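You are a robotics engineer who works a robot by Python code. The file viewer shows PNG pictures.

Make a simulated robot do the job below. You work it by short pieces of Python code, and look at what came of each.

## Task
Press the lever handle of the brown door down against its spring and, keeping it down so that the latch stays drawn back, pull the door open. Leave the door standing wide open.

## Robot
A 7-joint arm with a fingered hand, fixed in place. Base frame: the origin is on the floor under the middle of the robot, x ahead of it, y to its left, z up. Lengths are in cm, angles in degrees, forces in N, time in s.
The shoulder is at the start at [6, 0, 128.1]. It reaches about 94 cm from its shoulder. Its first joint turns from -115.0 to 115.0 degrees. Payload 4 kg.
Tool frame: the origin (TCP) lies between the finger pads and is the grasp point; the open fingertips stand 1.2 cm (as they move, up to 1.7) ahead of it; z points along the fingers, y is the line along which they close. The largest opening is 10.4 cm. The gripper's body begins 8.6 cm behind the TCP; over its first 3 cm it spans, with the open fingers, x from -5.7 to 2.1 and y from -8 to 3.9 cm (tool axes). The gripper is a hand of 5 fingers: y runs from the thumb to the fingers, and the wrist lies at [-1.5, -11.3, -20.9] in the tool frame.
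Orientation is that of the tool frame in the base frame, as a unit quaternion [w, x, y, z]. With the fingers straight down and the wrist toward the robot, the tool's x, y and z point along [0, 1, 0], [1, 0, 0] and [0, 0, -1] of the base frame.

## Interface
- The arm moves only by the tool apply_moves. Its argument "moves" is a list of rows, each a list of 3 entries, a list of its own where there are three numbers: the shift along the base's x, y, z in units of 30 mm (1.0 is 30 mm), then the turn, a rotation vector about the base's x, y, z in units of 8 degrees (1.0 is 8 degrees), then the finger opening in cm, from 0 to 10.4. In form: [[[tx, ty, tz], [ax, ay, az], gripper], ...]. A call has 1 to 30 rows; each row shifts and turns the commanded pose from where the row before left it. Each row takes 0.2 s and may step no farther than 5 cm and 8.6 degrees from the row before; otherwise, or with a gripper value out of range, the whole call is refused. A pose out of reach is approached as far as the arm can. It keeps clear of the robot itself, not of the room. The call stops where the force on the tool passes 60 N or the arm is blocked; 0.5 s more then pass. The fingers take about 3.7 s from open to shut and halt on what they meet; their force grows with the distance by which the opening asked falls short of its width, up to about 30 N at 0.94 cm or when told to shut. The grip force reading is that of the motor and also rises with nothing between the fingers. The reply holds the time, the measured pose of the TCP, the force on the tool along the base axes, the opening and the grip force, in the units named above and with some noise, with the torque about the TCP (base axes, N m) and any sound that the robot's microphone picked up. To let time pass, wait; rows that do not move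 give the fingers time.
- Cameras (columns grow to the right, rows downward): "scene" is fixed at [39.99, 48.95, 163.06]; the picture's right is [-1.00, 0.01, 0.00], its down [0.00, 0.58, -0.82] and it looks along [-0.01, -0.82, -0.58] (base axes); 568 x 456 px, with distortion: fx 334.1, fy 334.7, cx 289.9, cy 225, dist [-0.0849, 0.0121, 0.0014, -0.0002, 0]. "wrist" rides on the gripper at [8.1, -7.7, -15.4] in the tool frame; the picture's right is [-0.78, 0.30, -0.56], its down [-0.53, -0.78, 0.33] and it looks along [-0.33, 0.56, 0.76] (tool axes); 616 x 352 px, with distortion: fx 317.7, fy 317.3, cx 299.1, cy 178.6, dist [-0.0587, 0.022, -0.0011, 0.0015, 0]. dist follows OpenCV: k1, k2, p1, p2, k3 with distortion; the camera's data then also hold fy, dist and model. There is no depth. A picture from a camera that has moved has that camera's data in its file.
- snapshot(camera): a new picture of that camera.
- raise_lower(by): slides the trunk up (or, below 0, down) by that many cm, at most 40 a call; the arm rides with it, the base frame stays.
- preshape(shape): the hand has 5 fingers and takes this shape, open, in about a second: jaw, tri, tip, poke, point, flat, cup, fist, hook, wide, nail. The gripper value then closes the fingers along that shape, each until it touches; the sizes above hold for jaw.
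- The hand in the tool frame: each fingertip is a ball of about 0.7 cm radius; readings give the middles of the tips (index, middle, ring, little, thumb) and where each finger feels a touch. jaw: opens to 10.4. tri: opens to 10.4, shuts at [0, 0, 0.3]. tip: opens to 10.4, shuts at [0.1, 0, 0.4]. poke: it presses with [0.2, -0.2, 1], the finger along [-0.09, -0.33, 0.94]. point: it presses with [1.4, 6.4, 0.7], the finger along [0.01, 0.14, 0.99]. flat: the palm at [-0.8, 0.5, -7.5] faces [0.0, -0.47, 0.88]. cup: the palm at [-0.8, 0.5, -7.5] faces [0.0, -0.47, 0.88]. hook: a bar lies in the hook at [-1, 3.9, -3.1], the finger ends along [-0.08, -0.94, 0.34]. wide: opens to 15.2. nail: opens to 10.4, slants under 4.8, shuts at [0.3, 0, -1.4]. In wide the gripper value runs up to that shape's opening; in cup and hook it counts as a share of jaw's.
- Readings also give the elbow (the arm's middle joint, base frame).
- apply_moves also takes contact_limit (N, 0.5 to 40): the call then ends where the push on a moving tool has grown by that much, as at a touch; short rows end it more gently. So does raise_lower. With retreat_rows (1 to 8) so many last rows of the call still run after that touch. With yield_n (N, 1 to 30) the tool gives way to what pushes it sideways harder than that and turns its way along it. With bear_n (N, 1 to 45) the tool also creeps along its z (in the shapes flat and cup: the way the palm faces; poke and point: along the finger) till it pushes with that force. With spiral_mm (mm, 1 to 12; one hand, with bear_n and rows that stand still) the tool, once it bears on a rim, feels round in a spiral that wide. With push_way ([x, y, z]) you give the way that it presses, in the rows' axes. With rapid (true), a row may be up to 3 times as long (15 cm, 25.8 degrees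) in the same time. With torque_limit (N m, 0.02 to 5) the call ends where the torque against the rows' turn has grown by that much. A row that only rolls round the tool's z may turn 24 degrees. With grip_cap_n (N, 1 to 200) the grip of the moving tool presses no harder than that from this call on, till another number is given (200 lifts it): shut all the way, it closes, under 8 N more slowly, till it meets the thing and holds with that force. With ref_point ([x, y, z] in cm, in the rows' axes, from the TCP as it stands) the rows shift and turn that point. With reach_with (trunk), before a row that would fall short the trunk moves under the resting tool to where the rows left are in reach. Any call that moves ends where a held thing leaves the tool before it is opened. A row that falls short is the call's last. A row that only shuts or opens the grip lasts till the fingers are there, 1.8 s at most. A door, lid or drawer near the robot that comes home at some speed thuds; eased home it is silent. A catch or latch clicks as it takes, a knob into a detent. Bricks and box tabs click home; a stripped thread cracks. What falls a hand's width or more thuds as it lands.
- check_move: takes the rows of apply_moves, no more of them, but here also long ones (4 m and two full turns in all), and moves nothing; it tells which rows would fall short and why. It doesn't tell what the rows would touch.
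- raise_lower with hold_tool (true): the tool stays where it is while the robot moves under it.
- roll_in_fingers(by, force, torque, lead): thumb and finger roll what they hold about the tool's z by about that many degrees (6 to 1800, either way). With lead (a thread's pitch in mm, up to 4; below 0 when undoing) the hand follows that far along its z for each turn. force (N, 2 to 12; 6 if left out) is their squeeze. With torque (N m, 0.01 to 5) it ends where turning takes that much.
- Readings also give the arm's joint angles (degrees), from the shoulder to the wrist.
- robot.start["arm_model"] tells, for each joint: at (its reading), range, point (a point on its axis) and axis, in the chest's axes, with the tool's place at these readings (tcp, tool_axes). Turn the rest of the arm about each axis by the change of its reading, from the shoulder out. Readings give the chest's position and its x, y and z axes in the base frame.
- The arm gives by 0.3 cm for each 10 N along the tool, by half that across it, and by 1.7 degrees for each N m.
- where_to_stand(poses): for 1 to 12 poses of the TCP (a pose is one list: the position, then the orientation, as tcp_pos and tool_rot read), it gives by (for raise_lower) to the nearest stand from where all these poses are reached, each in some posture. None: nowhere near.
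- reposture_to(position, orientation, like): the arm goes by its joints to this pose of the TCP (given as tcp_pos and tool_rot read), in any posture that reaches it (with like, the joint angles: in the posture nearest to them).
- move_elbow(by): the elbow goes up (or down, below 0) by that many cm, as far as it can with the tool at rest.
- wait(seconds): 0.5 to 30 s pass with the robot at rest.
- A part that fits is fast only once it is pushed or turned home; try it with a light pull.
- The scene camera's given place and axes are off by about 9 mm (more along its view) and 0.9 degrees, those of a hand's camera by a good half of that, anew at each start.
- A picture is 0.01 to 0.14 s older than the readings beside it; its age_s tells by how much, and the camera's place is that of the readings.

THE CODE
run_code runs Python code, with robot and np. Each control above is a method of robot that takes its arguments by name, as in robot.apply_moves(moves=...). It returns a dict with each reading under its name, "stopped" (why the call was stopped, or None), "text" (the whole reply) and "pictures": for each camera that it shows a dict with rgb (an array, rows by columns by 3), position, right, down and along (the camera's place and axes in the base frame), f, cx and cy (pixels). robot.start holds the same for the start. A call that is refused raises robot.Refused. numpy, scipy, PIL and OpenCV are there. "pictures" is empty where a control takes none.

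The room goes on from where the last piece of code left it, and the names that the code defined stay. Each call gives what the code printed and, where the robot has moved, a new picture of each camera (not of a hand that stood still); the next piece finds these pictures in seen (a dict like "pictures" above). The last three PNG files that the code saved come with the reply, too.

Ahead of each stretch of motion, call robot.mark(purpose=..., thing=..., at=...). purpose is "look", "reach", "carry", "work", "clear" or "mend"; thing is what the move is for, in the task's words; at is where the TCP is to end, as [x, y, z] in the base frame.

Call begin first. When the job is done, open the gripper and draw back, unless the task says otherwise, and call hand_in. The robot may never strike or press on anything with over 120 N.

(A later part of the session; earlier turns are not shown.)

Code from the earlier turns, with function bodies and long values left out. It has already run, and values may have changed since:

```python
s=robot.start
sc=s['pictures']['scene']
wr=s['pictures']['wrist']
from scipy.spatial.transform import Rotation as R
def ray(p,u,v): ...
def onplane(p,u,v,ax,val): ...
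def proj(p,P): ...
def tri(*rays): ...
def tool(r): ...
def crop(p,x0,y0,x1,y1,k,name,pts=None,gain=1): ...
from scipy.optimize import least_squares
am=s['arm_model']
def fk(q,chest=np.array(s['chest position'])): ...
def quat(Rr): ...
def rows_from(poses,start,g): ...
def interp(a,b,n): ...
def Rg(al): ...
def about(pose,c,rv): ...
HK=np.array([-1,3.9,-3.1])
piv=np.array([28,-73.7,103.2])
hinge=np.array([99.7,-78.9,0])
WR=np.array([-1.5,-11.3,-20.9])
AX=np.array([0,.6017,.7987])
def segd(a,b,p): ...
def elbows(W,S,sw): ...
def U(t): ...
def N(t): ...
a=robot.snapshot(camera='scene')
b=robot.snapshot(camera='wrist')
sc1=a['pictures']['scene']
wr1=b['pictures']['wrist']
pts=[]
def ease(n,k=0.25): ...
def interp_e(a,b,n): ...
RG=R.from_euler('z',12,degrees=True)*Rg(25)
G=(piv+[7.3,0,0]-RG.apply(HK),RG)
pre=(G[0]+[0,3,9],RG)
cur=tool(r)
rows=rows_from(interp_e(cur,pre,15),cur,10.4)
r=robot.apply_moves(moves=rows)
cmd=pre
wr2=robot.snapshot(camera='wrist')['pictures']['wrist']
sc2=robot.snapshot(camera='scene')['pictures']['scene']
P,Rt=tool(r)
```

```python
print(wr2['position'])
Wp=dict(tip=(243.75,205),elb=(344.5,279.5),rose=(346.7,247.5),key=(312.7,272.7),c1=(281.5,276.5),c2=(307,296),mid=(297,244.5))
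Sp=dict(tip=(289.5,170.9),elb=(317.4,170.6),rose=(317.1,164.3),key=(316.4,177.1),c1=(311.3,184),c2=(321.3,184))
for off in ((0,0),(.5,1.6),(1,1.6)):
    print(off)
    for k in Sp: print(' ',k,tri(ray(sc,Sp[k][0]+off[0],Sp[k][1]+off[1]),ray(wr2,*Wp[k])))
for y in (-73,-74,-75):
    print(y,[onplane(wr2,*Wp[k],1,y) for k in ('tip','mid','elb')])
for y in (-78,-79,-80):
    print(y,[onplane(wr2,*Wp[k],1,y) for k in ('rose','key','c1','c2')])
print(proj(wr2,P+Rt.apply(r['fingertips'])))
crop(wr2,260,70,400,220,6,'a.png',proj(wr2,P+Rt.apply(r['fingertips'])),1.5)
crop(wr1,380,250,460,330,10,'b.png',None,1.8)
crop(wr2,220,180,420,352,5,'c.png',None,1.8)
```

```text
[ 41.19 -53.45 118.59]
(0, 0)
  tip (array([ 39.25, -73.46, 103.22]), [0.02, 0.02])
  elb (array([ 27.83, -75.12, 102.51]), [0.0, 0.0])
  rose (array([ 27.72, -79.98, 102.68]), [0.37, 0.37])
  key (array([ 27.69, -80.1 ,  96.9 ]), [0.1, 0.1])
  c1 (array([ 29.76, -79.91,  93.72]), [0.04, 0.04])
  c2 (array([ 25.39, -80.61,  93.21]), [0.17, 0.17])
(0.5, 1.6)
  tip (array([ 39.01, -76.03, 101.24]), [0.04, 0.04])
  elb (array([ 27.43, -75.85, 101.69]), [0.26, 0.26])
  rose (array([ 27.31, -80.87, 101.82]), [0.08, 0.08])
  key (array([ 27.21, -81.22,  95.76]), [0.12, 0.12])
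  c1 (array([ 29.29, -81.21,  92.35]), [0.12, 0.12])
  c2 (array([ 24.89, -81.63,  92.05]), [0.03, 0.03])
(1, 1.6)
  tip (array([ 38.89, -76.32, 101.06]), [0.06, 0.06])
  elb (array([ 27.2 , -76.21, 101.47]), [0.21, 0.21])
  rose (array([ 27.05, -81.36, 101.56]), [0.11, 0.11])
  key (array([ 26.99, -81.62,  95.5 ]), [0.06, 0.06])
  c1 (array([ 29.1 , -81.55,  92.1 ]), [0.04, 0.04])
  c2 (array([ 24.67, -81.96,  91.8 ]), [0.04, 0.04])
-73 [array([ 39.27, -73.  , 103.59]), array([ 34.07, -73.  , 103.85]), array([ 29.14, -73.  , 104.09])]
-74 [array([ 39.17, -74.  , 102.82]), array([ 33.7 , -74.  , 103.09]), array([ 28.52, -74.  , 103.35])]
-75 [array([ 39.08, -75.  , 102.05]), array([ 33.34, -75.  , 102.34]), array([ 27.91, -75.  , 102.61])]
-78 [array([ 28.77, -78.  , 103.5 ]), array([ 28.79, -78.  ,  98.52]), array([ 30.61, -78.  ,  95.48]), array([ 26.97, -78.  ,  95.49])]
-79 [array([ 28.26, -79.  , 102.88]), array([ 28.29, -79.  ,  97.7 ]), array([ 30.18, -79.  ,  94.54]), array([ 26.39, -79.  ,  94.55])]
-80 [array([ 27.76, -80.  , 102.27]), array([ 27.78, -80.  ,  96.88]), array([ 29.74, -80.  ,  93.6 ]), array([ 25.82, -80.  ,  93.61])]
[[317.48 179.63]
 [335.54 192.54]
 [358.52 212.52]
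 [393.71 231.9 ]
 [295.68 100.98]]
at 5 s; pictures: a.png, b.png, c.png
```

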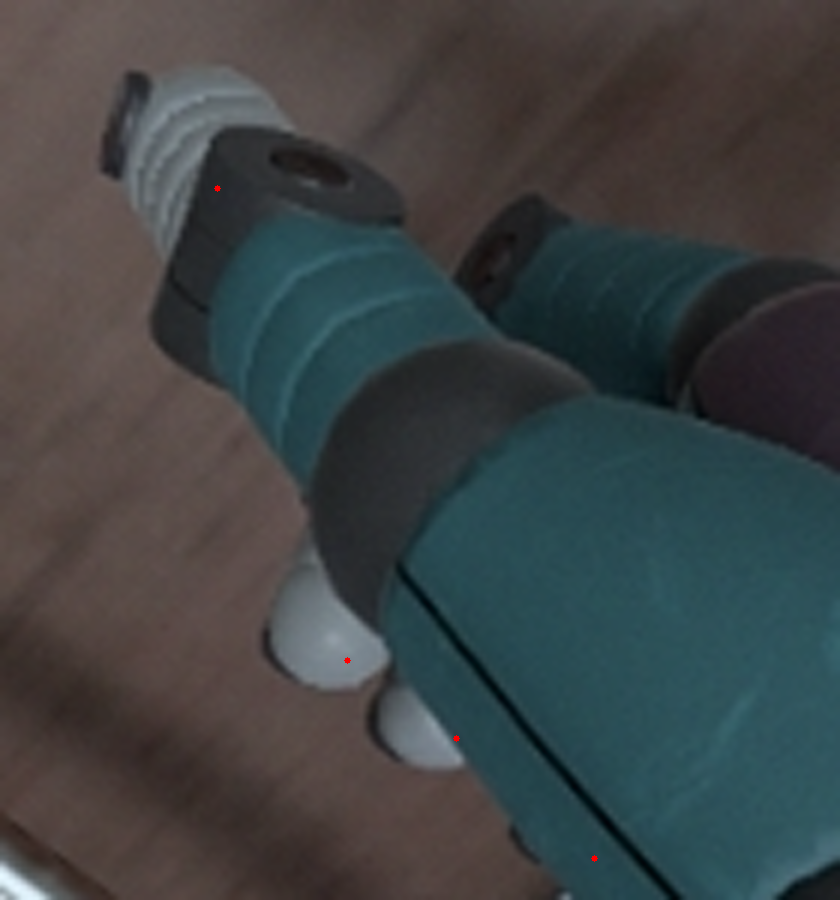

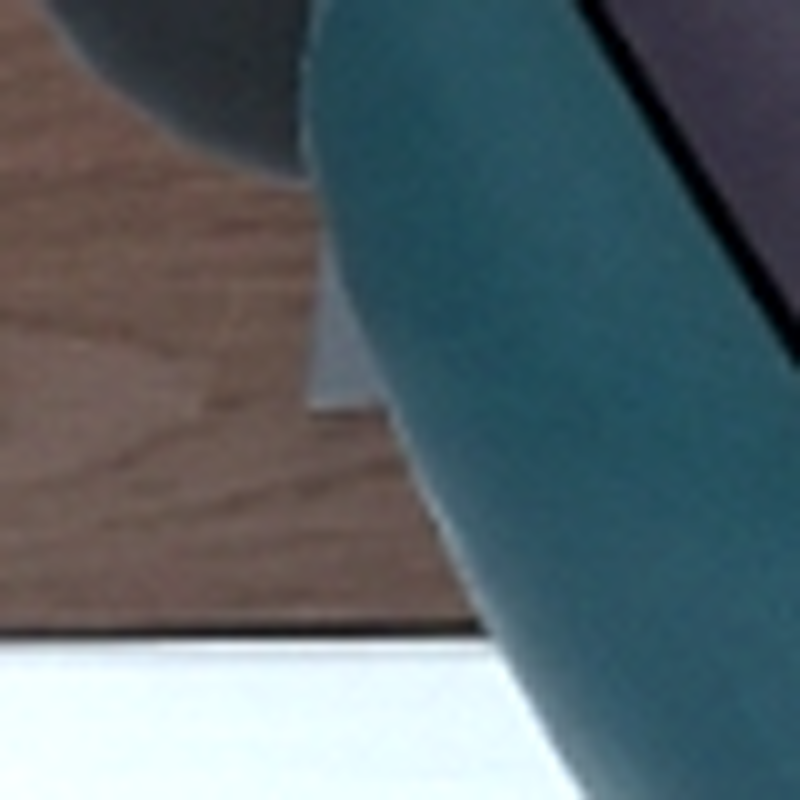

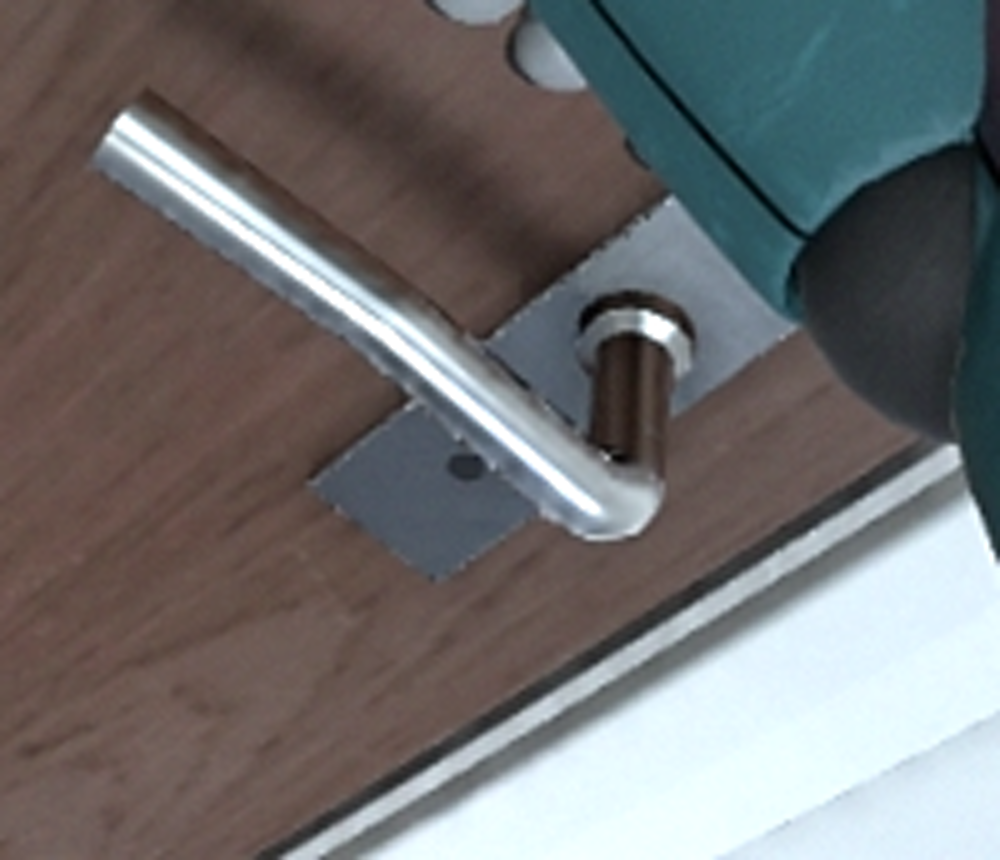

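```python
def adj(p,d):
    M=np.array([p['right'],p['down'],p['along']]).T
    M2=M@R.from_rotvec(np.radians(d[3:])).as_matrix()
    q=dict(p);q['position']=p['position']+M@d[:3];q['right'],q['down'],q['along']=M2.T;return q
ft0=tool(s)[0]+tool(s)[1].apply(s['fingertips']);ft2=P+Rt.apply(r['fingertips'])
names='px py pz yaw stand L ztip zmid xmid hw zb zkey hx hy hz1 hz2 lx ly ex'.split()
x0=np.r_[np.zeros(12),27.8,-79.8,102.6,0,5,11.3,-.3,0,5.5,2.1,-9,-5.5,99.5,-79,110,101,145,-51,21.5]
def res(x,show=False):
    v=dict(zip(names,x[12:]));S=adj(sc,x[:6]);W0=adj(wr,x[6:12]);W1=adj(wr1,x[6:12]);W2=adj(wr2,x[6:12])
    Q=R.from_euler('z',v['yaw'],degrees=True);o=np.array([v['px'],v['py'],v['pz']]);D=lambda *a:o+Q.apply(a)
    pt=dict(tip=D(v['L'],v['stand'],v['ztip']),elb=D(0,v['stand'],0),rose=D(0,.3,0),key=D(0,0,v['zkey']),c1=D(v['hw'],0,v['zb']),c2=D(-v['hw'],0,v['zb']),mid=D(v['xmid'],v['stand'],v['zmid']))
    e=[x[:3]/[.6,.6,1.],x[3:6]/.55,x[6:9]/[.35,.35,.5],x[9:12]/.35,[v['yaw']/2]]
    for k in Wp:e.append((proj(W2,pt[k])[0]-Wp[k])/(2 if k in('elb','rose') else 1))
    for k in Sp:e.append((proj(S,pt[k])[0]-Sp[k])/(1.5 if k=='rose' else .5))
    e.append((proj(W1,pt['c2'])[0]-(410.3,290.5))/.8)
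    for Pp,a,b in (([v['hx'],v['hy'],v['hz1']],(143,149.5),(480,36)),([v['hx'],v['hy'],v['hz2']],(147.5,170),(452.5,55)),([v['lx'],v['ly'],.8],(95,363),(271,86))):
        e.append((proj(S,Pp)[0]-a)/1);e.append((proj(W0,Pp)[0]-b)/1)
    e.append([(Q.inv().apply(np.array([v['hx'],v['hy'],0])-o)[1]-0)/.5])
    br=D(v['ex']-v['px'],-.7,0);br[2]=.8
    e.append((proj(S,br)[0]-(319.2,321.2))/1);e.append((proj(W0,br)[0]-(225,313.5))/2)
    e.append((proj(W2,ft2[0])[0]-(314.6,174.4))/1.5);e.append((proj(W2,ft2[1])[0]-(332,188))/2)
    e.append((proj(S,ft0[4])[0]-(409.3,173.2))/.7);e.append((proj(S,ft0[0])[0]-(370,173.7))/.7);e.append((proj(S,ft2[0])[0]-(293.6,155.6))/.7)
    if show:
        print({k:round(a,2) for k,a in v.items()});print(pt);print(x[:12]);print(np.concatenate(e))
    return np.concatenate(e)
sol=least_squares(res,x0);res(sol.x,True)
print(dict(zip(names,np.sqrt(np.diag(np.linalg.inv(sol.jac.T@sol.jac)))[12:].round(2))))
dS=sol.x[:6];dW=sol.x[6:12]
```

```text
{'px': np.float64(27.27), 'py': np.float64(-79.77), 'pz': np.float64(102.26), 'yaw': np.float64(0.19), 'stand': np.float64(4.91), 'L': np.float64(11.54), 'ztip': np.float64(-0.36), 'zmid': np.float64(-0.13), 'xmid': np.float64(5.65), 'hw': np.float64(2.05), 'zb': np.float64(-8.94), 'zkey': np.float64(-5.59), 'hx': np.float64(98.87), 'hy': np.float64(-79.42), 'hz1': np.float64(109.83), 'hz2': np.float64(100.92), 'lx': np.float64(144.52), 'ly': np.float64(-51.71), 'ex': np.float64(21.03)}
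{'tip': array([ 38.8 , -74.82, 101.9 ]), 'elb': array([ 27.25, -74.86, 102.26]), 'rose': array([ 27.27, -79.47, 102.26]), 'key': array([ 27.27, -79.77,  96.67]), 'c1': array([ 29.32, -79.77,  93.31]), 'c2': array([ 25.22, -79.78,  93.31]), 'mid': array([ 32.9 , -74.84, 102.13])}
[-0.03  0.32  1.14 -0.01  0.19  0.03  0.04  0.24 -0.63 -0.21  0.28  0.14]
[-0.05  0.53  1.14 -0.01  0.34  0.06  0.12  0.68 -1.26 -0.59  0.8   0.41
  0.1   0.08 -0.2  -0.18  0.44  0.13  0.55 -0.15 -0.02 -0.55 -0.15  0.09
  0.18 -0.   -0.    0.14  0.43  1.22 -0.78 -0.01  0.68  0.05 -0.18  0.08
 -0.05 -0.99 -0.11  0.37 -0.08 -0.28  0.54  0.4   0.12  0.17 -0.22 -0.12
  0.01  0.06 -0.14 -0.09 -0.14  0.24 -0.15 -0.07  0.2   0.29  0.05  0.16
  0.15 -0.32 -0.4  -0.14 -0.13  0.55  0.05  0.16]
{'px': np.float64(0.12), 'py': np.float64(0.21), 'pz': np.float64(0.22), 'yaw': np.float64(0.57), 'stand': np.float64(0.29), 'L': np.float64(0.14), 'ztip': np.float64(0.2), 'zmid': np.float64(0.2), 'xmid': np.float64(0.15), 'hw': np.float64(0.07), 'zb': np.float64(0.2), 'zkey': np.float64(0.21), 'hx': np.float64(0.58), 'hy': np.float64(0.63), 'hz1': np.float64(0.45), 'hz2': np.float64(0.5), 'lx': np.float64(0.97), 'ly': np.float64(0.75), 'ex': np.float64(0.64)}
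at 5 s; pictures: none, as the robot has not moved
```

```python
piv=np.array([27.25,-74.85,102.2]);hinge=np.array([99.0,-79.6,0])
cur=tool(r)
for al,yw in ((25,15),(20,12),(15,12),(15,6),(10,12),(25,5)):
    Rr=R.from_euler('z',yw,degrees=True)*Rg(al)
    G=(piv+[7.8,0,0]-Rr.apply(HK),Rr)
    poses=[(G[0]+[0,-1.5,4],Rr),G]+[about(G,piv,[0,a,0]) for a in range(5,41,5)]
    D=poses[-1]
    poses+=[about(D,hinge,[0,0,-t]) for t in range(3,46,3)]
    print(al,yw,robot.check_move(moves=rows_from(poses,cur,10.4))['text'].split('\n')[0])
def ik(pose,q0,dz=0,w=.002):
    lo,hi=np.array(am['range']).T;ch=np.array(s['chest position'])+[0,0,dz]
    def f(q):
        p,Rq,_=fk(q,ch);return np.r_[p-pose[0],np.degrees((Rq*pose[1].inv()).as_rotvec())*.5,w*(q-q0)*[3,3,3,1,1,1,1]]
    o=least_squares(f,np.clip(q0,lo+.01,hi-.01),bounds=(lo,hi));return o.x,np.linalg.norm(o.fun[:6])
for al,yw in ((25,15),(15,12)):
    Rr=R.from_euler('z',yw,degrees=True)*Rg(al)
    G=(piv+[7.8,0,0]-Rr.apply(HK),Rr)
    poses=interp(cur,(G[0]+[0,-1.5,4],Rr),3)+[G]+[about(G,piv,[0,a,0]) for a in range(5,41,5)]
    D=poses[-1];poses+=[about(D,hinge,[0,0,-t]) for t in range(5,41,5)]
    q=np.array(r['joint angles']);print(al,yw)
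    for p in poses:q,e=ik(p,q);print(q.round(0),round(e,2))
```

```text
25 15 every row is in reach
20 12 would fall short: row 25 (row 25: joint 4, 6 at its end (1 is at the shoulder); short by 1.7 cm and 2.0 degrees; the last pose is in reach with the trunk moved by -10.0 cm; with reach_with the robot looks for a place from which the rows are in reach)
15 12 would fall short: row 25 (row 25: joint 4, 6 at its end (1 is at the shoulder); short by 2.3 cm and 2.0 degrees; no clear posture reaches the last pose from here; it does with the tool turned by [5.0, -27.0, -12.0] degrees about the base axes; with reach_with the robot looks for a place from which the rows are in reach)
15 6 would fall short: row 24, 25 (row 24: joint 4, 6 at its end (1 is at the shoulder); short by 1.3 cm and 1.0 degrees; no clear posture reaches the last pose from here; it does with the tool turned by [-15.0, -26.0, 4.0] degrees about the base axes; with reach_with the robot looks for a place from which the rows are in reach)
10 12 would fall short: row 25 (row 25: joint 4, 6 at its end (1 is at the shoulder); short by 2.9 cm and 3.0 degrees; no clear posture reaches the last pose from here; it does with the tool turned by [4.0, -27.0, -13.0] degrees about the base axes; with reach_with the robot looks for a place from which the rows are in reach)
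25 5 would fall short: row 24, 25 (row 24: joint 4, 6 at its end (1 is at the shoulder); short by 1.2 cm and 1.0 degrees; no clear posture reaches the last pose from here; it does with the tool turned by [-12.0, -26.0, 8.0] degrees about the base axes; with reach_with the robot looks for a place from which the rows are in reach)
25 15
[  44.   71.  -40.   68.  162.   12. -121.] 0.0
[  47.   75.  -39.   63.  159.   13. -119.] 0.0
[  50.   79.  -38.   57.  156.   12. -116.] 0.0
[  46.   85.  -44.   58.  164.   16. -116.] 0.0
[  46.   86.  -45.   57.  164.   12. -119.] 0.0
[  45.   86.  -45.   55.  164.    8. -122.] 0.0
[  45.   88.  -46.   54.  163.    5. -124.] 0.0
[  44.   89.  -47.   52.  162.    1. -126.] 0.0
[  44.   90.  -48.   51.  160.   -3. -127.] 0.0
[  44.   91.  -48.   49.  158.   -6. -128.] 0.0
[  44.   92.  -48.   47.  156.  -10. -130.] 0.0
[  44.   93.  -48.   45.  154.  -14. -131.] 0.0
[  34.   91.  -50.   58.  150.  -16. -120.] 0.0
[  26.   88.  -49.   66.  149.  -21. -114.] 0.0
[  19.   87.  -46.   70.  151.  -28. -110.] 0.0
[  14.   85.  -44.   71.  155.  -37. -108.] 0.0
[   9.   85.  -42.   69.  159.  -48. -106.] 0.0
[   6.   85.  -40.   63.  163.  -59. -105.] 0.0
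[   5.   87.  -36.   54.  164.  -72. -102.] 0.0
[  7.  91. -32.  39. 164. -87. -99.] 0.0
15 12
[  46.   69.  -35.   67.  150.    7. -114.] 0.0
[  55.   70.  -23.   60.  143.    1. -117.] 0.01
[  62.   73.  -12.   51.  155.   -7. -138.] 0.0
[  58.   76.  -18.   54.  156.   -2. -132.] 0.0
[  56.   78.  -21.   52.  152.   -5. -130.] 0.0
[  55.   79.  -22.   50.  148.   -9. -128.] 0.0
[  54.   81.  -23.   47.  145.  -14. -128.] 0.0
[  54.   82.  -23.   45.  143.  -18. -128.] 0.0
[  54.   84.  -23.   42.  141.  -22. -130.] 0.0
[  53.   86.  -23.   39.  139.  -27. -132.] 0.0
[  53.   88.  -23.   36.  137.  -31. -134.] 0.0
[  53.   90.  -23.   33.  136.  -35. -136.] 0.0
[  46.   84.  -23.   48.  130.  -37. -122.] 0.0
[  41.   81.  -21.   56.  128.  -42. -114.] 0.0
[  35.   79.  -19.   61.  130.  -49. -108.] 0.0
[  31.   78.  -17.   62.  133.  -57. -104.] 0.0
[  26.   78.  -15.   60.  137.  -65. -101.] 0.0
[ 23.  80. -13.  54. 142. -75. -98.] 0.0
[ 20.  84. -11.  44. 146. -85. -96.] 0.0
[ 18.  92. -10.  27. 150. -99. -96.] 0.0
at 5 s; pictures: scene, wrist
```

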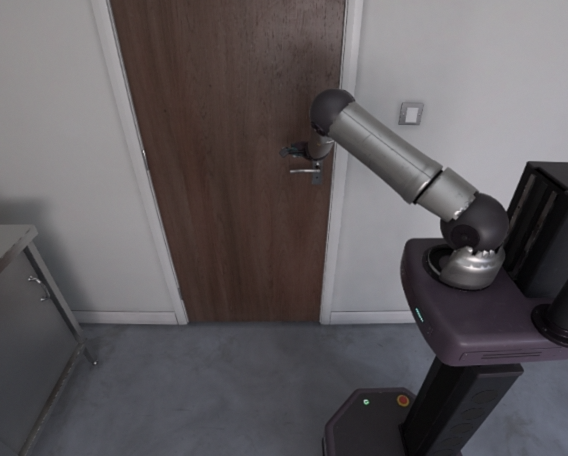

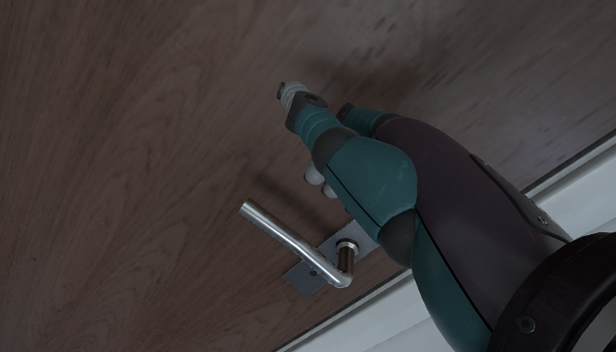

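```python
RG=R.from_euler('z',15,degrees=True)*Rg(25)
rel=RG.apply(r['fingertips']+[[-1,5.9,-1.5],list(HK)]);print(rel)
E1=np.array([37.2-rel[0,0],-76.2-rel[3,1],103.3-rel[0,2]])
print(E1,E1+rel)
cur=tool(r)
def bez(ps,t):
    ps=[np.array(p,float) for p in ps]
    while len(ps)>1: ps=[a+(b-a)*t for a,b in zip(ps,ps[1:])]
    return ps[0]
rv=(RG*cmd[1].inv()).as_rotvec()
poses=[(bez([cmd[0],E1+[0,.5,3.5],E1],t),R.from_rotvec(rv*t)*cmd[1]) for t in np.arange(1,9)/8]
robot.mark(purpose="reach",thing="lever handle of the brown door",at=list(map(float,E1)))
r=robot.apply_moves(moves=rows_from(poses,cmd,10.4),contact_limit=4);print(r['text']);cmd=poses[-1]
P,Rt=tool(r);print(P+Rt.apply(r['fingertips']))
wr3=robot.snapshot(camera='wrist')['pictures']['wrist']
LV=np.array([[38.8,-74.82,101.9],[32.9,-74.84,102.13],[27.25,-74.86,102.26],[27.27,-79.77,96.67],[29.32,-79.77,93.31],[25.22,-79.78,93.31]])
crop(adj(wr3,dW),200,50,460,320,4,'a.png',proj(adj(wr3,dW),LV),1.8)
```

```text
[[ 1.41 -1.97  2.87]
 [-0.22 -3.09  2.52]
 [-2.12 -2.72  2.73]
 [-4.2  -1.85  3.76]
 [ 5.42 -1.33  5.76]
 [ 0.25 -4.81  3.85]
 [-0.39 -2.41  4.46]]
[ 35.79 -74.35 100.43] [[ 37.2  -76.33 103.3 ]
 [ 35.57 -77.44 102.96]
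 [ 33.67 -77.07 103.17]
 [ 31.6  -76.2  104.19]
 [ 41.21 -75.69 106.19]
 [ 36.05 -79.17 104.28]
 [ 35.4  -76.76 104.89]]
clock: 10.6
tcp_pos: [35.9, -74.25, 100.26]
tool_rot: [0.213, 0.968, 0.126, 0.026]
wrist_force: [0.1, 0.2, -0.5]
moment: [0.04, 0.0, -0.03]
width: 3.97
finger_force: 0.1
shape: hook
fingertips: [[0.85, 3.27, -1.64], [-1.01, 3.72, -1.05], [-2.75, 3.04, -1.6], [-4.53, 2.22, -3.11], [4.89, 4.87, -4.08]]
joint angles: [47.9, 83.2, -44.9, 54.3, 150.2, 12.4, -103.2]
elbow: [29.18, -26.01, 132.35]
joints allow a turn about the tool's z of: [70.0, -70.0]
trunk travel left (down, up): [-86.1, 12.9]
chest position: [0.15, -0.12, 128.12]
chest axes: [[1.0, 0.0, -0.0012], [0.0, 1.0, 0.0015], [0.0012, -0.0015, 1.0]]
[[ 37.31 -76.24 103.12]
 [ 35.68 -77.35 102.78]
 [ 33.78 -76.97 103.  ]
 [ 31.71 -76.09 104.03]
 [ 41.34 -75.62 105.99]]
at 11 s; pictures: scene, wrist, a.png
```

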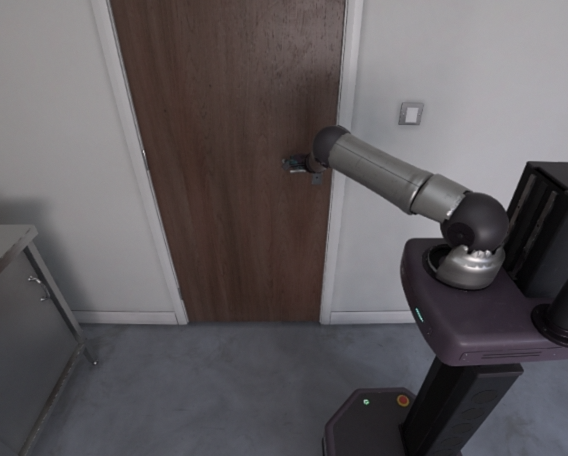

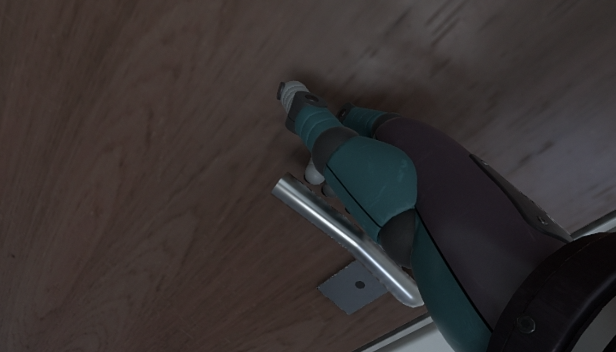

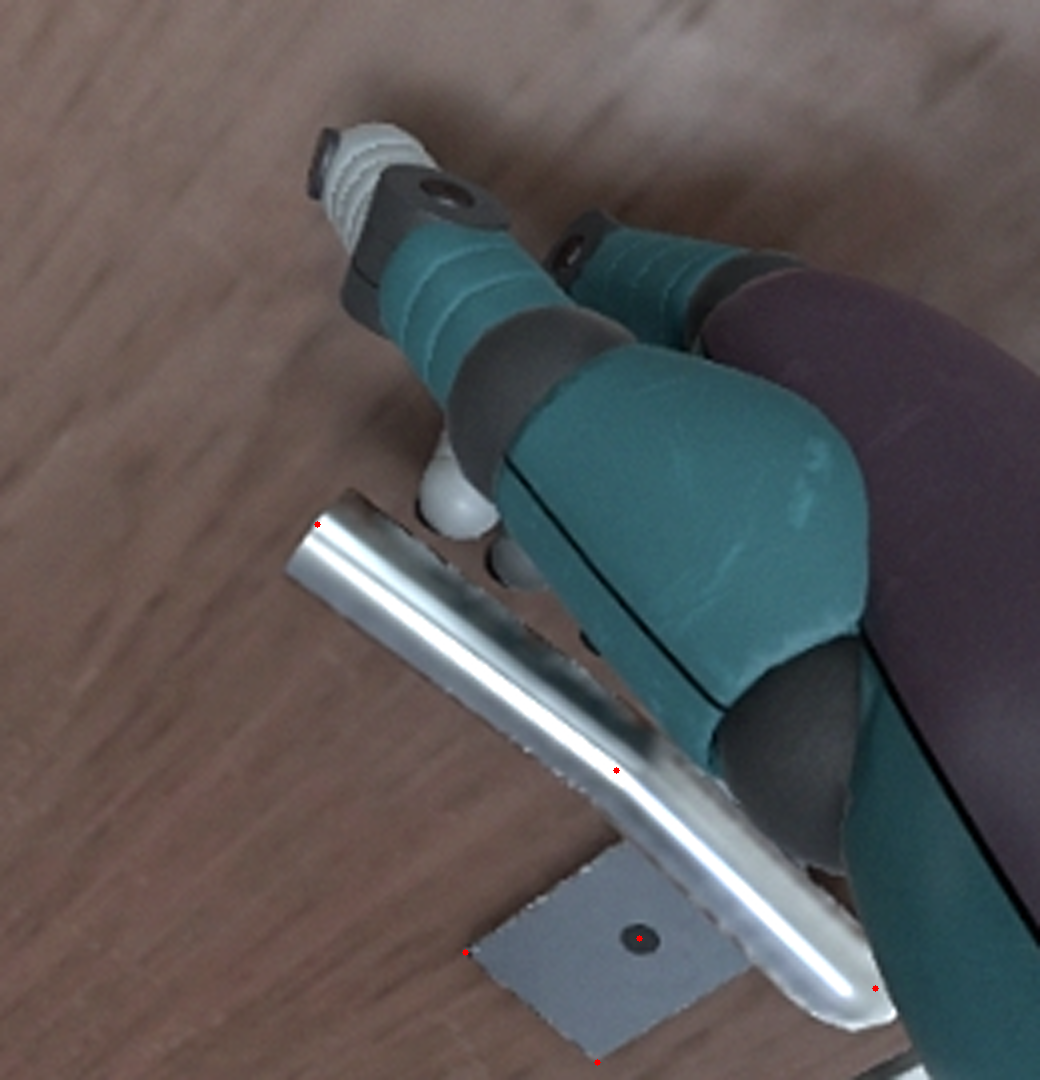

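```python
poses=[(np.array(p),RG) for p in ([35.75,-74.42,99.6],[35.7,-74.42,98.9],[35.7,-74.38,98.2],[35.7,-74.1,97.5],[35.7,-73.65,96.9])]
robot.mark(purpose="reach",thing="lever handle of the brown door",at=list(map(float,poses[-1][0])))
r=robot.apply_moves(moves=rows_from(poses,cmd,10.4),contact_limit=5);print(r['text']);cmd=poses[-1]
P,Rt=tool(r);print(P+Rt.apply(r['fingertips']))
wr4=robot.snapshot(camera='wrist')['pictures']['wrist']
crop(adj(wr4,dW),200,50,460,320,4,'a.png',proj(adj(wr4,dW),LV),1.8)
```

```text
clock: 12.8
tcp_pos: [35.9, -73.72, 96.82]
tool_rot: [0.212, 0.969, 0.125, 0.024]
wrist_force: [-0.2, 0.0, -0.5]
moment: [0.0, 0.02, 0.04]
width: 3.97
finger_force: 0.1
shape: hook
fingertips: [[0.85, 3.27, -1.64], [-1.01, 3.72, -1.05], [-2.75, 3.04, -1.6], [-4.53, 2.22, -3.11], [4.89, 4.87, -4.08]]
joint angles: [45.3, 90.0, -52.8, 53.5, 155.0, 14.9, -97.8]
elbow: [30.55, -25.06, 128.33]
joints allow a turn about the tool's z of: [70.0, -70.0]
trunk travel left (down, up): [-86.1, 12.9]
chest position: [0.17, -0.15, 128.17]
chest axes: [[1.0, 0.0, -0.0013], [0.0, 1.0, 0.0015], [0.0013, -0.0015, 1.0]]
[[ 37.32 -75.72  99.67]
 [ 35.68 -76.82  99.33]
 [ 33.79 -76.44  99.56]
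 [ 31.72 -75.56 100.6 ]
 [ 41.36 -75.11 102.53]]
at 13 s; pictures: scene, wrist, a.png
```

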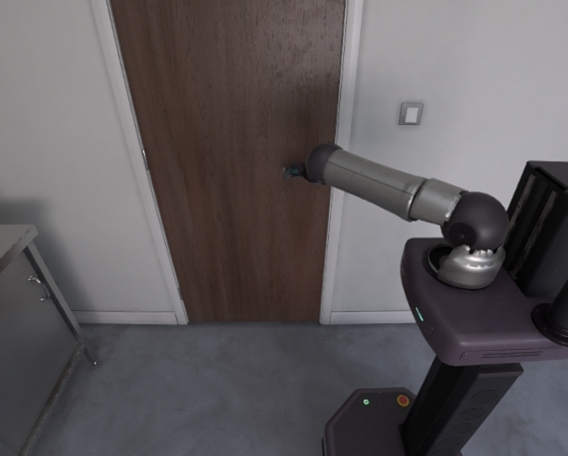

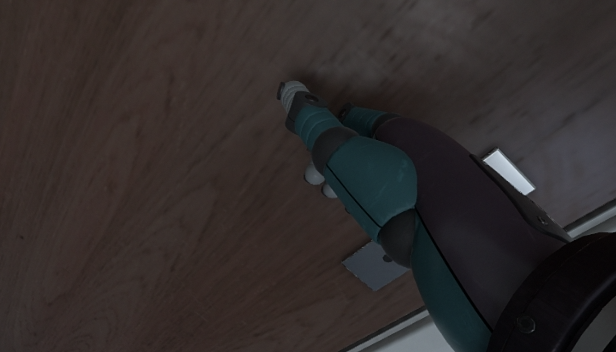

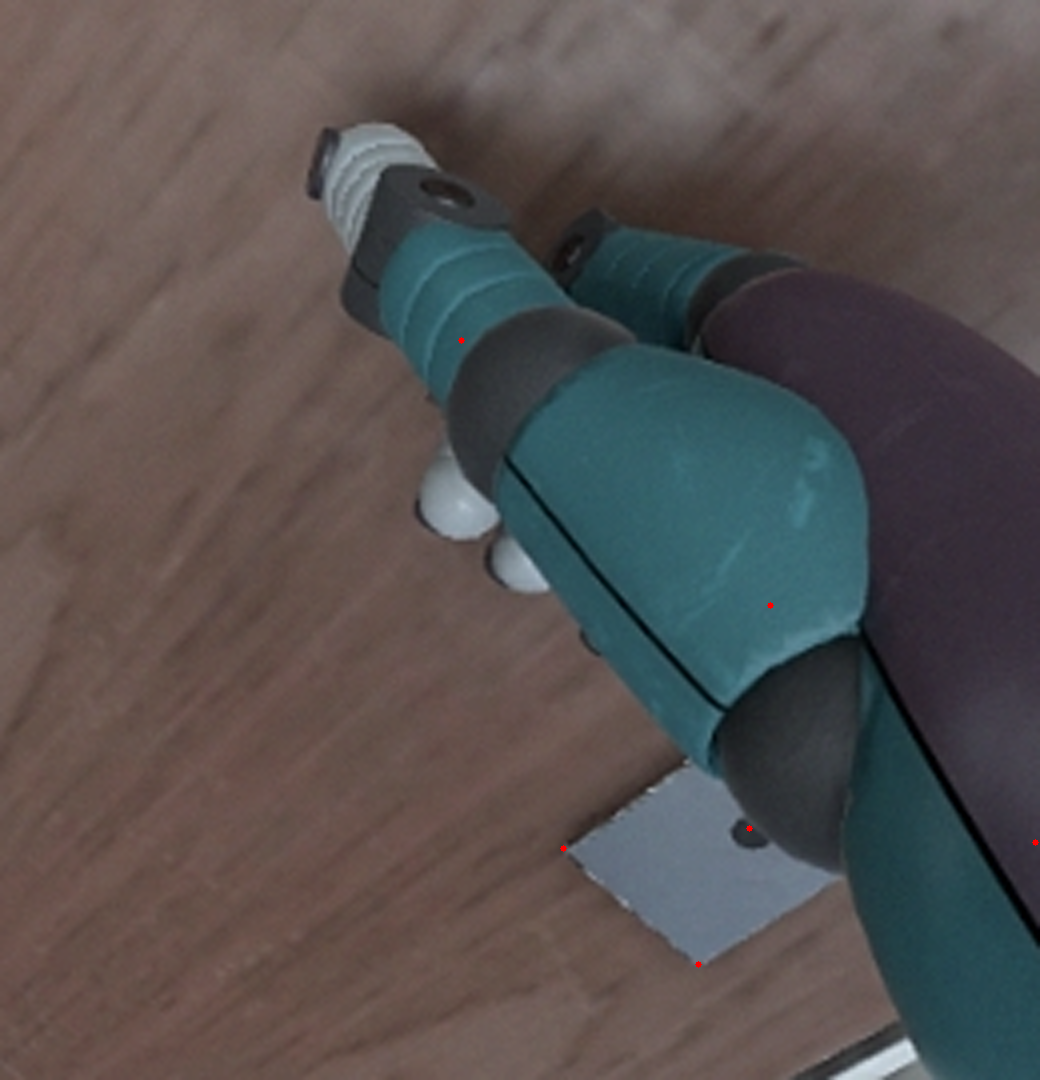

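```python
poses=[(np.array(p),RG) for p in ([35.7,-73.75,96.6],[35.7,-73.85,96.35],[35.7,-73.85,96.35],[35.7,-73.85,96.35],[35.7,-73.85,96.35])]
robot.mark(purpose="reach",thing="lever handle of the brown door",at=list(map(float,poses[-1][0])))
r=robot.apply_moves(moves=rows_from(poses,cmd,[8,5,0,0,0]));print(r['text']);cmd=poses[-1]
P,Rt=tool(r);print(P+Rt.apply(r['fingertips']))
wr4=robot.snapshot(camera='wrist')['pictures']['wrist']
crop(adj(wr4,dW),200,50,460,320,4,'a.png',proj(adj(wr4,dW),LV),1.8)
```

```text
clock: 14.8
tcp_pos: [35.82, -73.82, 96.25]
tool_rot: [0.208, 0.97, 0.126, 0.022]
wrist_force: [4.1, -9.5, 1.7]
mean force: [3.01, -6.89, 1.71]
moment: [0.48, 0.22, -0.03]
width: 1.85
finger_force: 30.0
shape: hook
fingertips: [[0.68, 1.49, -3.31], [-1.01, 0.91, -3.51], [-2.65, 0.65, -3.82], [-4.5, 0.5, -4.33], [3.88, 5.3, -4.36]]
touch: [[1.04, 3.78, -3.58], [-0.83, 3.4, -5.07], -, [-4.87, 2.54, -5.75], -]
joint angles: [45.9, 90.1, -51.8, 52.5, 153.5, 14.1, -97.3]
elbow: [30.21, -25.24, 128.27]
joints allow a turn about the tool's z of: [70.0, -70.0]
trunk travel left (down, up): [-86.1, 12.9]
chest position: [0.21, -0.31, 128.17]
chest axes: [[1.0, 0.0, -0.0016], [0.0, 1.0, 0.0025], [0.0016, -0.0025, 1.0]]
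[[ 36.51 -73.64  99.87]
 [ 34.72 -73.48  99.83]
 [ 33.05 -73.55 100.03]
 [ 31.17 -73.68 100.45]
 [ 40.41 -75.78 102.36]]
at 15 s; pictures: scene, wrist, a.png
```

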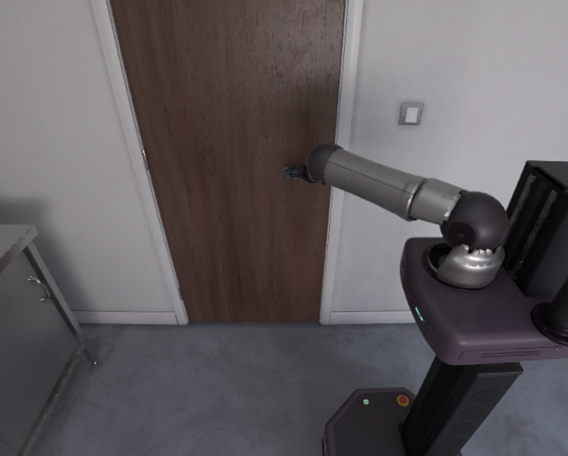

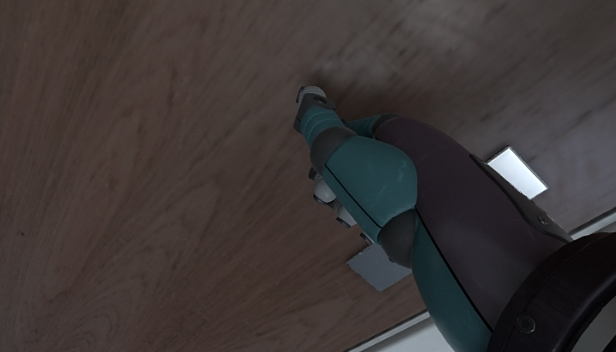

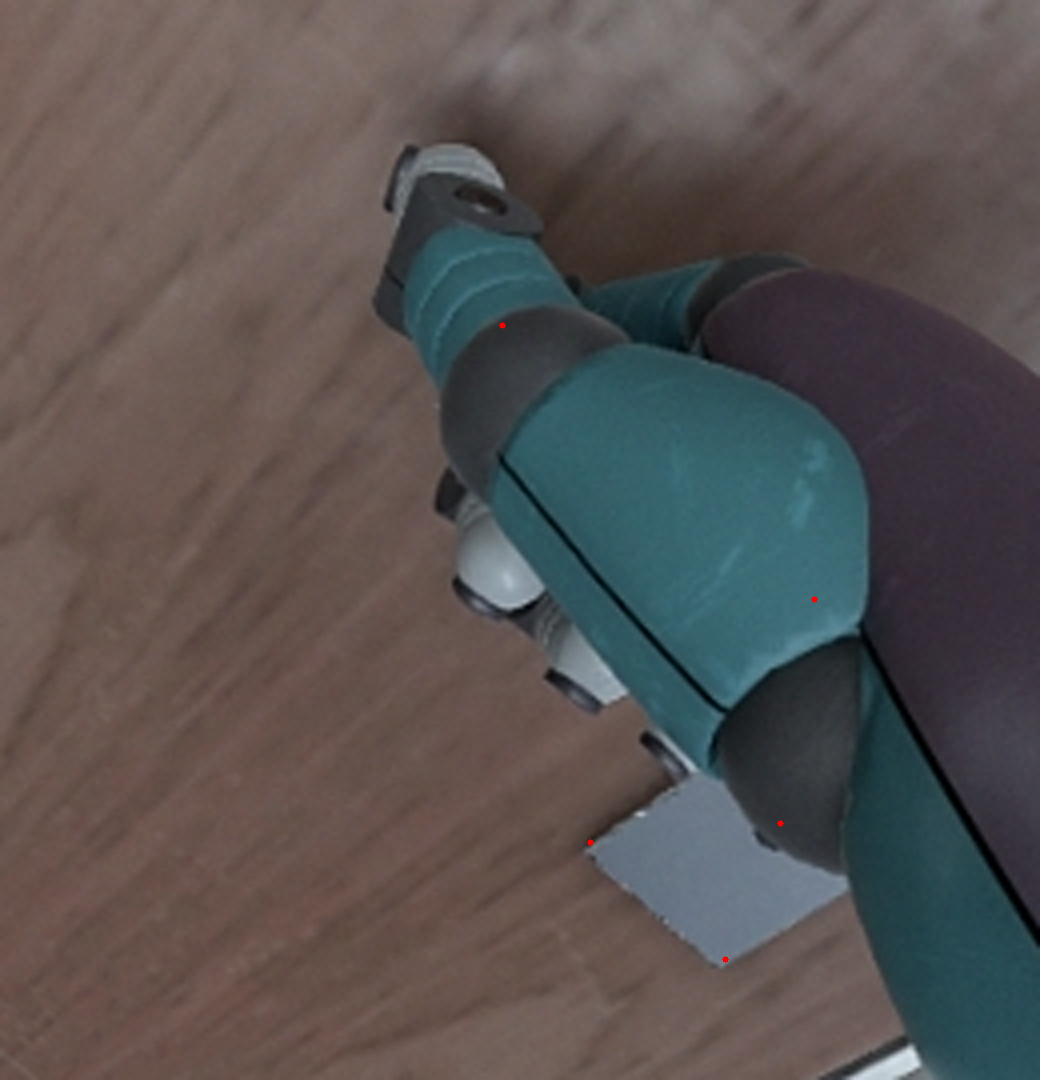

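```python
G=(np.array([35.8,-74.2,96.35]),RG)
def hp(lv,th,off=(0,0,0)): return about(about((G[0]+np.array(off),G[1]),piv,[0,lv,0]),hinge,[0,0,-th])
def report(r,th=0):
    P,Rt=tool(r);F=np.array(r.get('mean force',r['wrist_force']));M=np.array(r['moment'])
    pv=about((piv,RG),hinge,[0,0,-th])[0]
    print('spindle torque',round(float((M+np.cross((P-pv)/100,F))@N(th)),2),'F u,n,z',np.array([F@U(th),F@N(th),F[2]]),'err',P-cmd[0],np.degrees((Rt*cmd[1].inv()).as_rotvec()))
poses=[hp(a,0) for a in (2,5,8.5,12,15.5,19,22,25)]
robot.mark(purpose="work",thing="lever handle of the brown door",at=list(map(float,poses[-1][0])))
r=robot.apply_moves(moves=rows_from(poses,cmd,0),contact_limit=35);print(r['text']);cmd=poses[-1];report(r)
```

```text
clock: 17.3
tcp_pos: [32.39, -74.5, 93.43]
tool_rot: [0.175, 0.953, 0.167, -0.181]
wrist_force: [1.2, -16.1, 3.5]
moment: [0.7, -0.13, -0.26]
width: 0.53
finger_force: 30.2
shape: hook
fingertips: [[0.8, 1.0, -4.51], [-0.96, 0.55, -5.27], [-2.69, 0.09, -5.83], [-4.41, -0.2, -5.19], [4.1, 5.14, -4.42]]
touch: [[1.04, 3.26, -4.9], [-0.85, 2.77, -5.32], [-2.84, 2.18, -5.72], [-4.5, 0.51, -5.24], [3.48, 3.06, -4.68]]
joint angles: [51.0, 89.7, -37.5, 43.4, 132.9, -7.7, -110.1]
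elbow: [28.13, -26.93, 128.31]
joints allow a turn about the tool's z of: [40.0, -10.0]
trunk travel left (down, up): [-86.1, 12.9]
chest position: [0.14, -0.47, 128.22]
chest axes: [[1.0, 0.0, -0.0012], [0.0, 1.0, 0.0031], [0.0012, -0.0031, 1.0]]
spindle torque -0.42 F u,n,z [ -1.2 -16.1   3.5] err [-0.14 -0.3   0.15] [ 0.73 -0.08 -0.58]
at 17 s; pictures: scene, wrist
```

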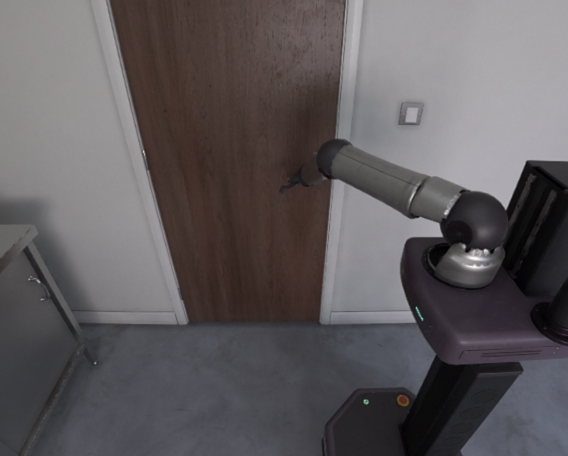

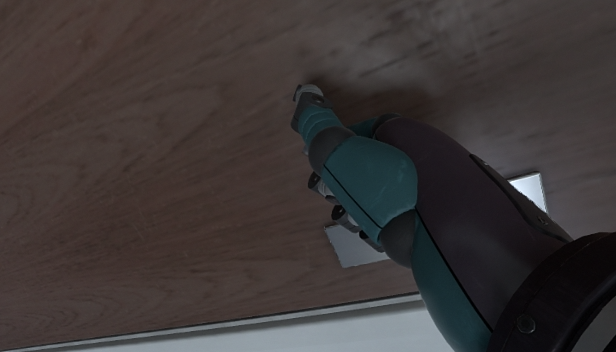

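```python
G=(G[0]+[0,-.7,0],RG)
angs=np.arange(27,50,2.)
poses=[hp(a,0,(0,max(0,.7-.25*(i+1)),0)) for i,a in enumerate(angs)]
rows=rows_from(poses,cmd,0)
print(robot.check_move(moves=rows)['text'])
robot.mark(purpose="work",thing="lever handle of the brown door",at=list(map(float,poses[-1][0])))
r=robot.apply_moves(moves=rows,contact_limit=14);print(r['text'])
def levang(r,th=0):
    Rt=R.from_euler('z',th,degrees=True)*tool(r)[1];return np.degrees((Rt*RG.inv()).as_rotvec())
print(levang(r));cmd=hp(levang(r)[1],0) if r['stopped'] else poses[-1];report(r)
```

```text
every row is in reach
fingertips at the last pose, as now bent (base frame): [[32.2, -73.7, 94.4], [31.4, -73.5, 96.2], [30.4, -73.3, 97.7], [28.8, -73.7, 98.5], [36.2, -76.6, 92.3]]
clock: 20.5
tcp_pos: [29.89, -75.24, 92.51]
tool_rot: [0.164, 0.91, 0.195, -0.328]
wrist_force: [4.1, 0.0, 0.2]
moment: [-0.18, -0.68, 0.04]
width: 0.15
finger_force: 30.3
shape: hook
fingertips: [[0.82, 0.51, -5.06], [-1.02, 0.01, -6.16], [-2.73, -0.35, -6.86], [-4.25, -0.92, -5.94], [5.4, 4.65, -4.21]]
touch: [[1.06, 2.69, -5.31], [-0.82, 2.03, -5.55], [-2.72, 1.5, -5.94], [-4.44, -0.42, -5.77], [3.58, 2.4, -5.33]]
joint angles: [53.7, 94.3, -32.2, 34.0, 126.3, -21.9, -123.2]
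elbow: [26.6, -28.4, 125.61]
joints allow a turn about the tool's z of: [30.0, -20.0]
trunk travel left (down, up): [-86.2, 12.8]
chest position: [0.2, -0.1, 128.12]
chest axes: [[1.0, -0.0007, -0.0015], [0.0007, 1.0, 0.0017], [0.0015, -0.0017, 1.0]]
stopped in row 12: the force on the tool changed by as much as was asked; the commanded pose now lies on the row's line, as far along as the tool got
[-1.26 42.7  -0.26]
spindle torque -1.08 F u,n,z [-4.1  0.   0.2] err [ 0.32 -0.34  0.41] [-1.24  0.    0.21]
at 21 s; pictures: scene, wrist
```

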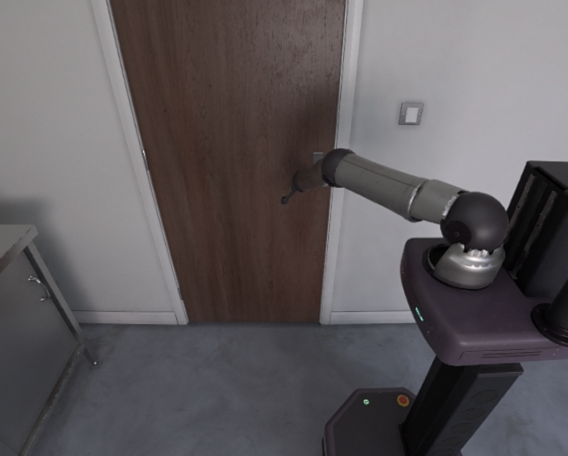

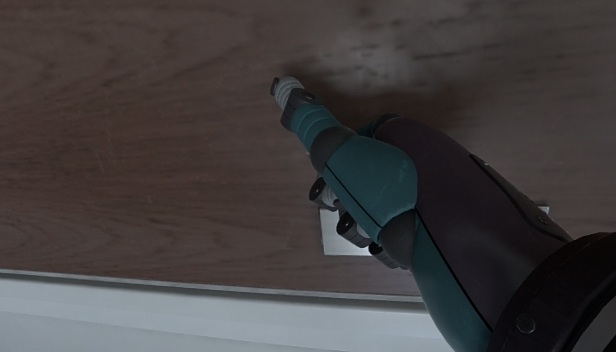

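```python
wr5=robot.snapshot(camera='wrist')['pictures']['wrist'];W=adj(wr5,dW)
def dpt(p,th):return about((np.array(p,float),RG),hinge,[0,0,-th])[0]
pts=[dpt(LV[i],t) for i in (4,5) for t in (0,.5,1)]
crop(W,240,120,460,330,4,'a.png',proj(W,np.array(pts)),1.8)
P,Rt=tool(r)
print([P+Rt.apply(t) for t in r['touch']])
D=(P,Rt)
poses=[about(D,hinge,[0,0,-t]) for t in np.arange(2,52,2)]
print(robot.check_move(moves=rows_from(poses,D,0))['text'])
```

```text
[array([ 34.71, -75.06,  96.15]), array([ 33.2 , -74.84,  97.46]), array([ 31.82, -74.69,  98.91]), array([ 29.62, -73.51,  99.59]), array([ 36.38, -74.17,  94.45])]
would fall short: row 23, 24, 25 (row 23: joint 4 at its end (1 is at the shoulder); short by 0.5 cm and 0.0 degrees; no clear posture reaches the last pose from here; it does with the tool turned by [-11.0, -28.0, 5.0] degrees about the base axes; with reach_with the robot looks for a place from which the rows are in reach)
fingertips at the last pose, as now bent (base frame): [[61.5, -25.3, 95.7], [61.3, -24.3, 97.5], [60.8, -23.5, 99.1], [59.4, -22.3, 99.5], [62.2, -30.7, 92.6]]
at 21 s; pictures: scene, wrist, a.png
```

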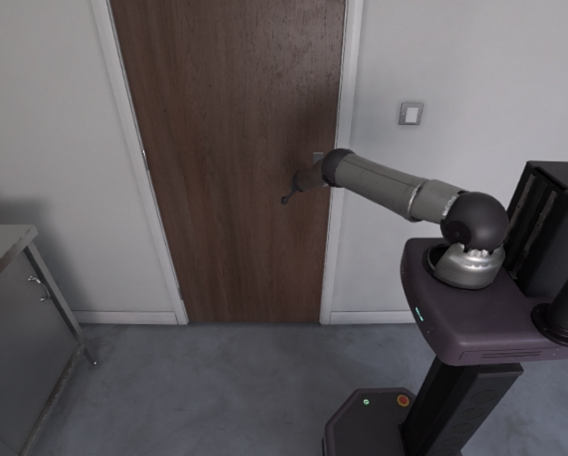

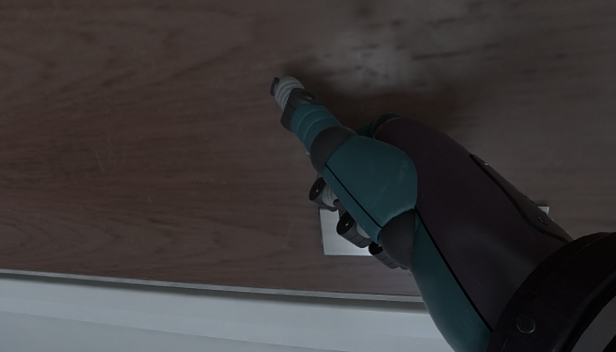

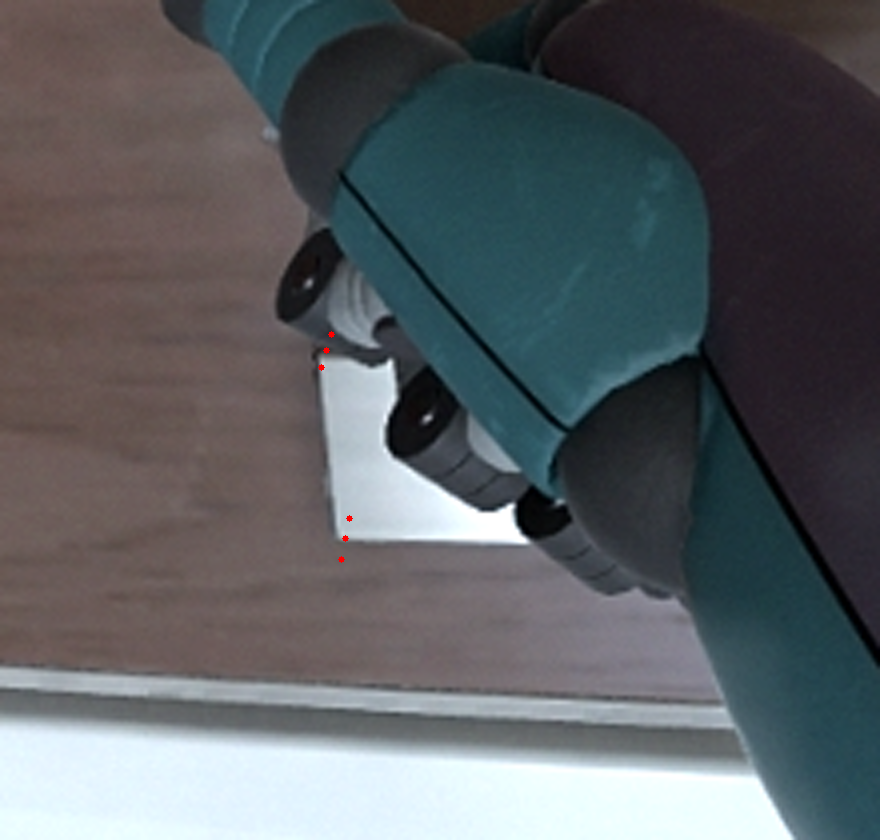

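```python
D=tool(r);cmd=D
poses=[about(D,hinge,[0,0,-t]) for t in 22*ease(18,.35)]
robot.mark(purpose="work",thing="brown door",at=list(map(float,poses[-1][0])))
r=robot.apply_moves(moves=rows_from(poses,cmd,0));print(r['text']);cmd=poses[-1];report(r,22.6);print(levang(r,22))
wr6=robot.snapshot(camera='wrist')['pictures']['wrist'];W=adj(wr6,dW)
pts=[dpt(LV[i],t) for i in (4,5) for t in (22,22.5,23)]
crop(W,240,120,460,330,4,'a.png',proj(W,np.array(pts)),1.8)
```

```text
clock: 24.7
tcp_pos: [36.73, -49.68, 92.31]
tool_rot: [0.1, 0.929, 0.019, -0.355]
wrist_force: [6.9, -3.6, -0.1]
moment: [-0.59, -0.61, 0.13]
width: 0.0
finger_force: 30.5
shape: hook
fingertips: [[0.81, 0.18, -5.41], [-0.94, -0.26, -6.61], [-2.73, -0.6, -7.33], [-4.19, -1.24, -6.29], [5.51, 4.64, -4.32]]
touch: [[1.12, 2.43, -5.42], [-0.76, 1.81, -5.58], [-2.67, 1.13, -5.91], [-4.27, -0.7, -5.93], [3.66, 2.26, -5.46]]
joint angles: [21.2, 82.7, -31.2, 67.8, 135.6, -46.0, -98.9]
elbow: [38.34, -12.56, 132.71]
joints allow a turn about the tool's z of: [60.0, -60.0]
trunk travel left (down, up): [-86.2, 12.8]
chest position: [0.39, -0.17, 128.24]
chest axes: [[1.0, 0.0, -0.0028], [0.0, 1.0, 0.0013], [0.0028, -0.0013, 1.0]]
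spindle torque -1.55 F u,n,z [-7.75 -0.67 -0.1 ] err [ 0.17 -0.01 -0.2 ] [-0.14  0.26  0.18]
[-1.55 42.88 -0.17]
at 25 s; pictures: scene, wrist, a.png
```

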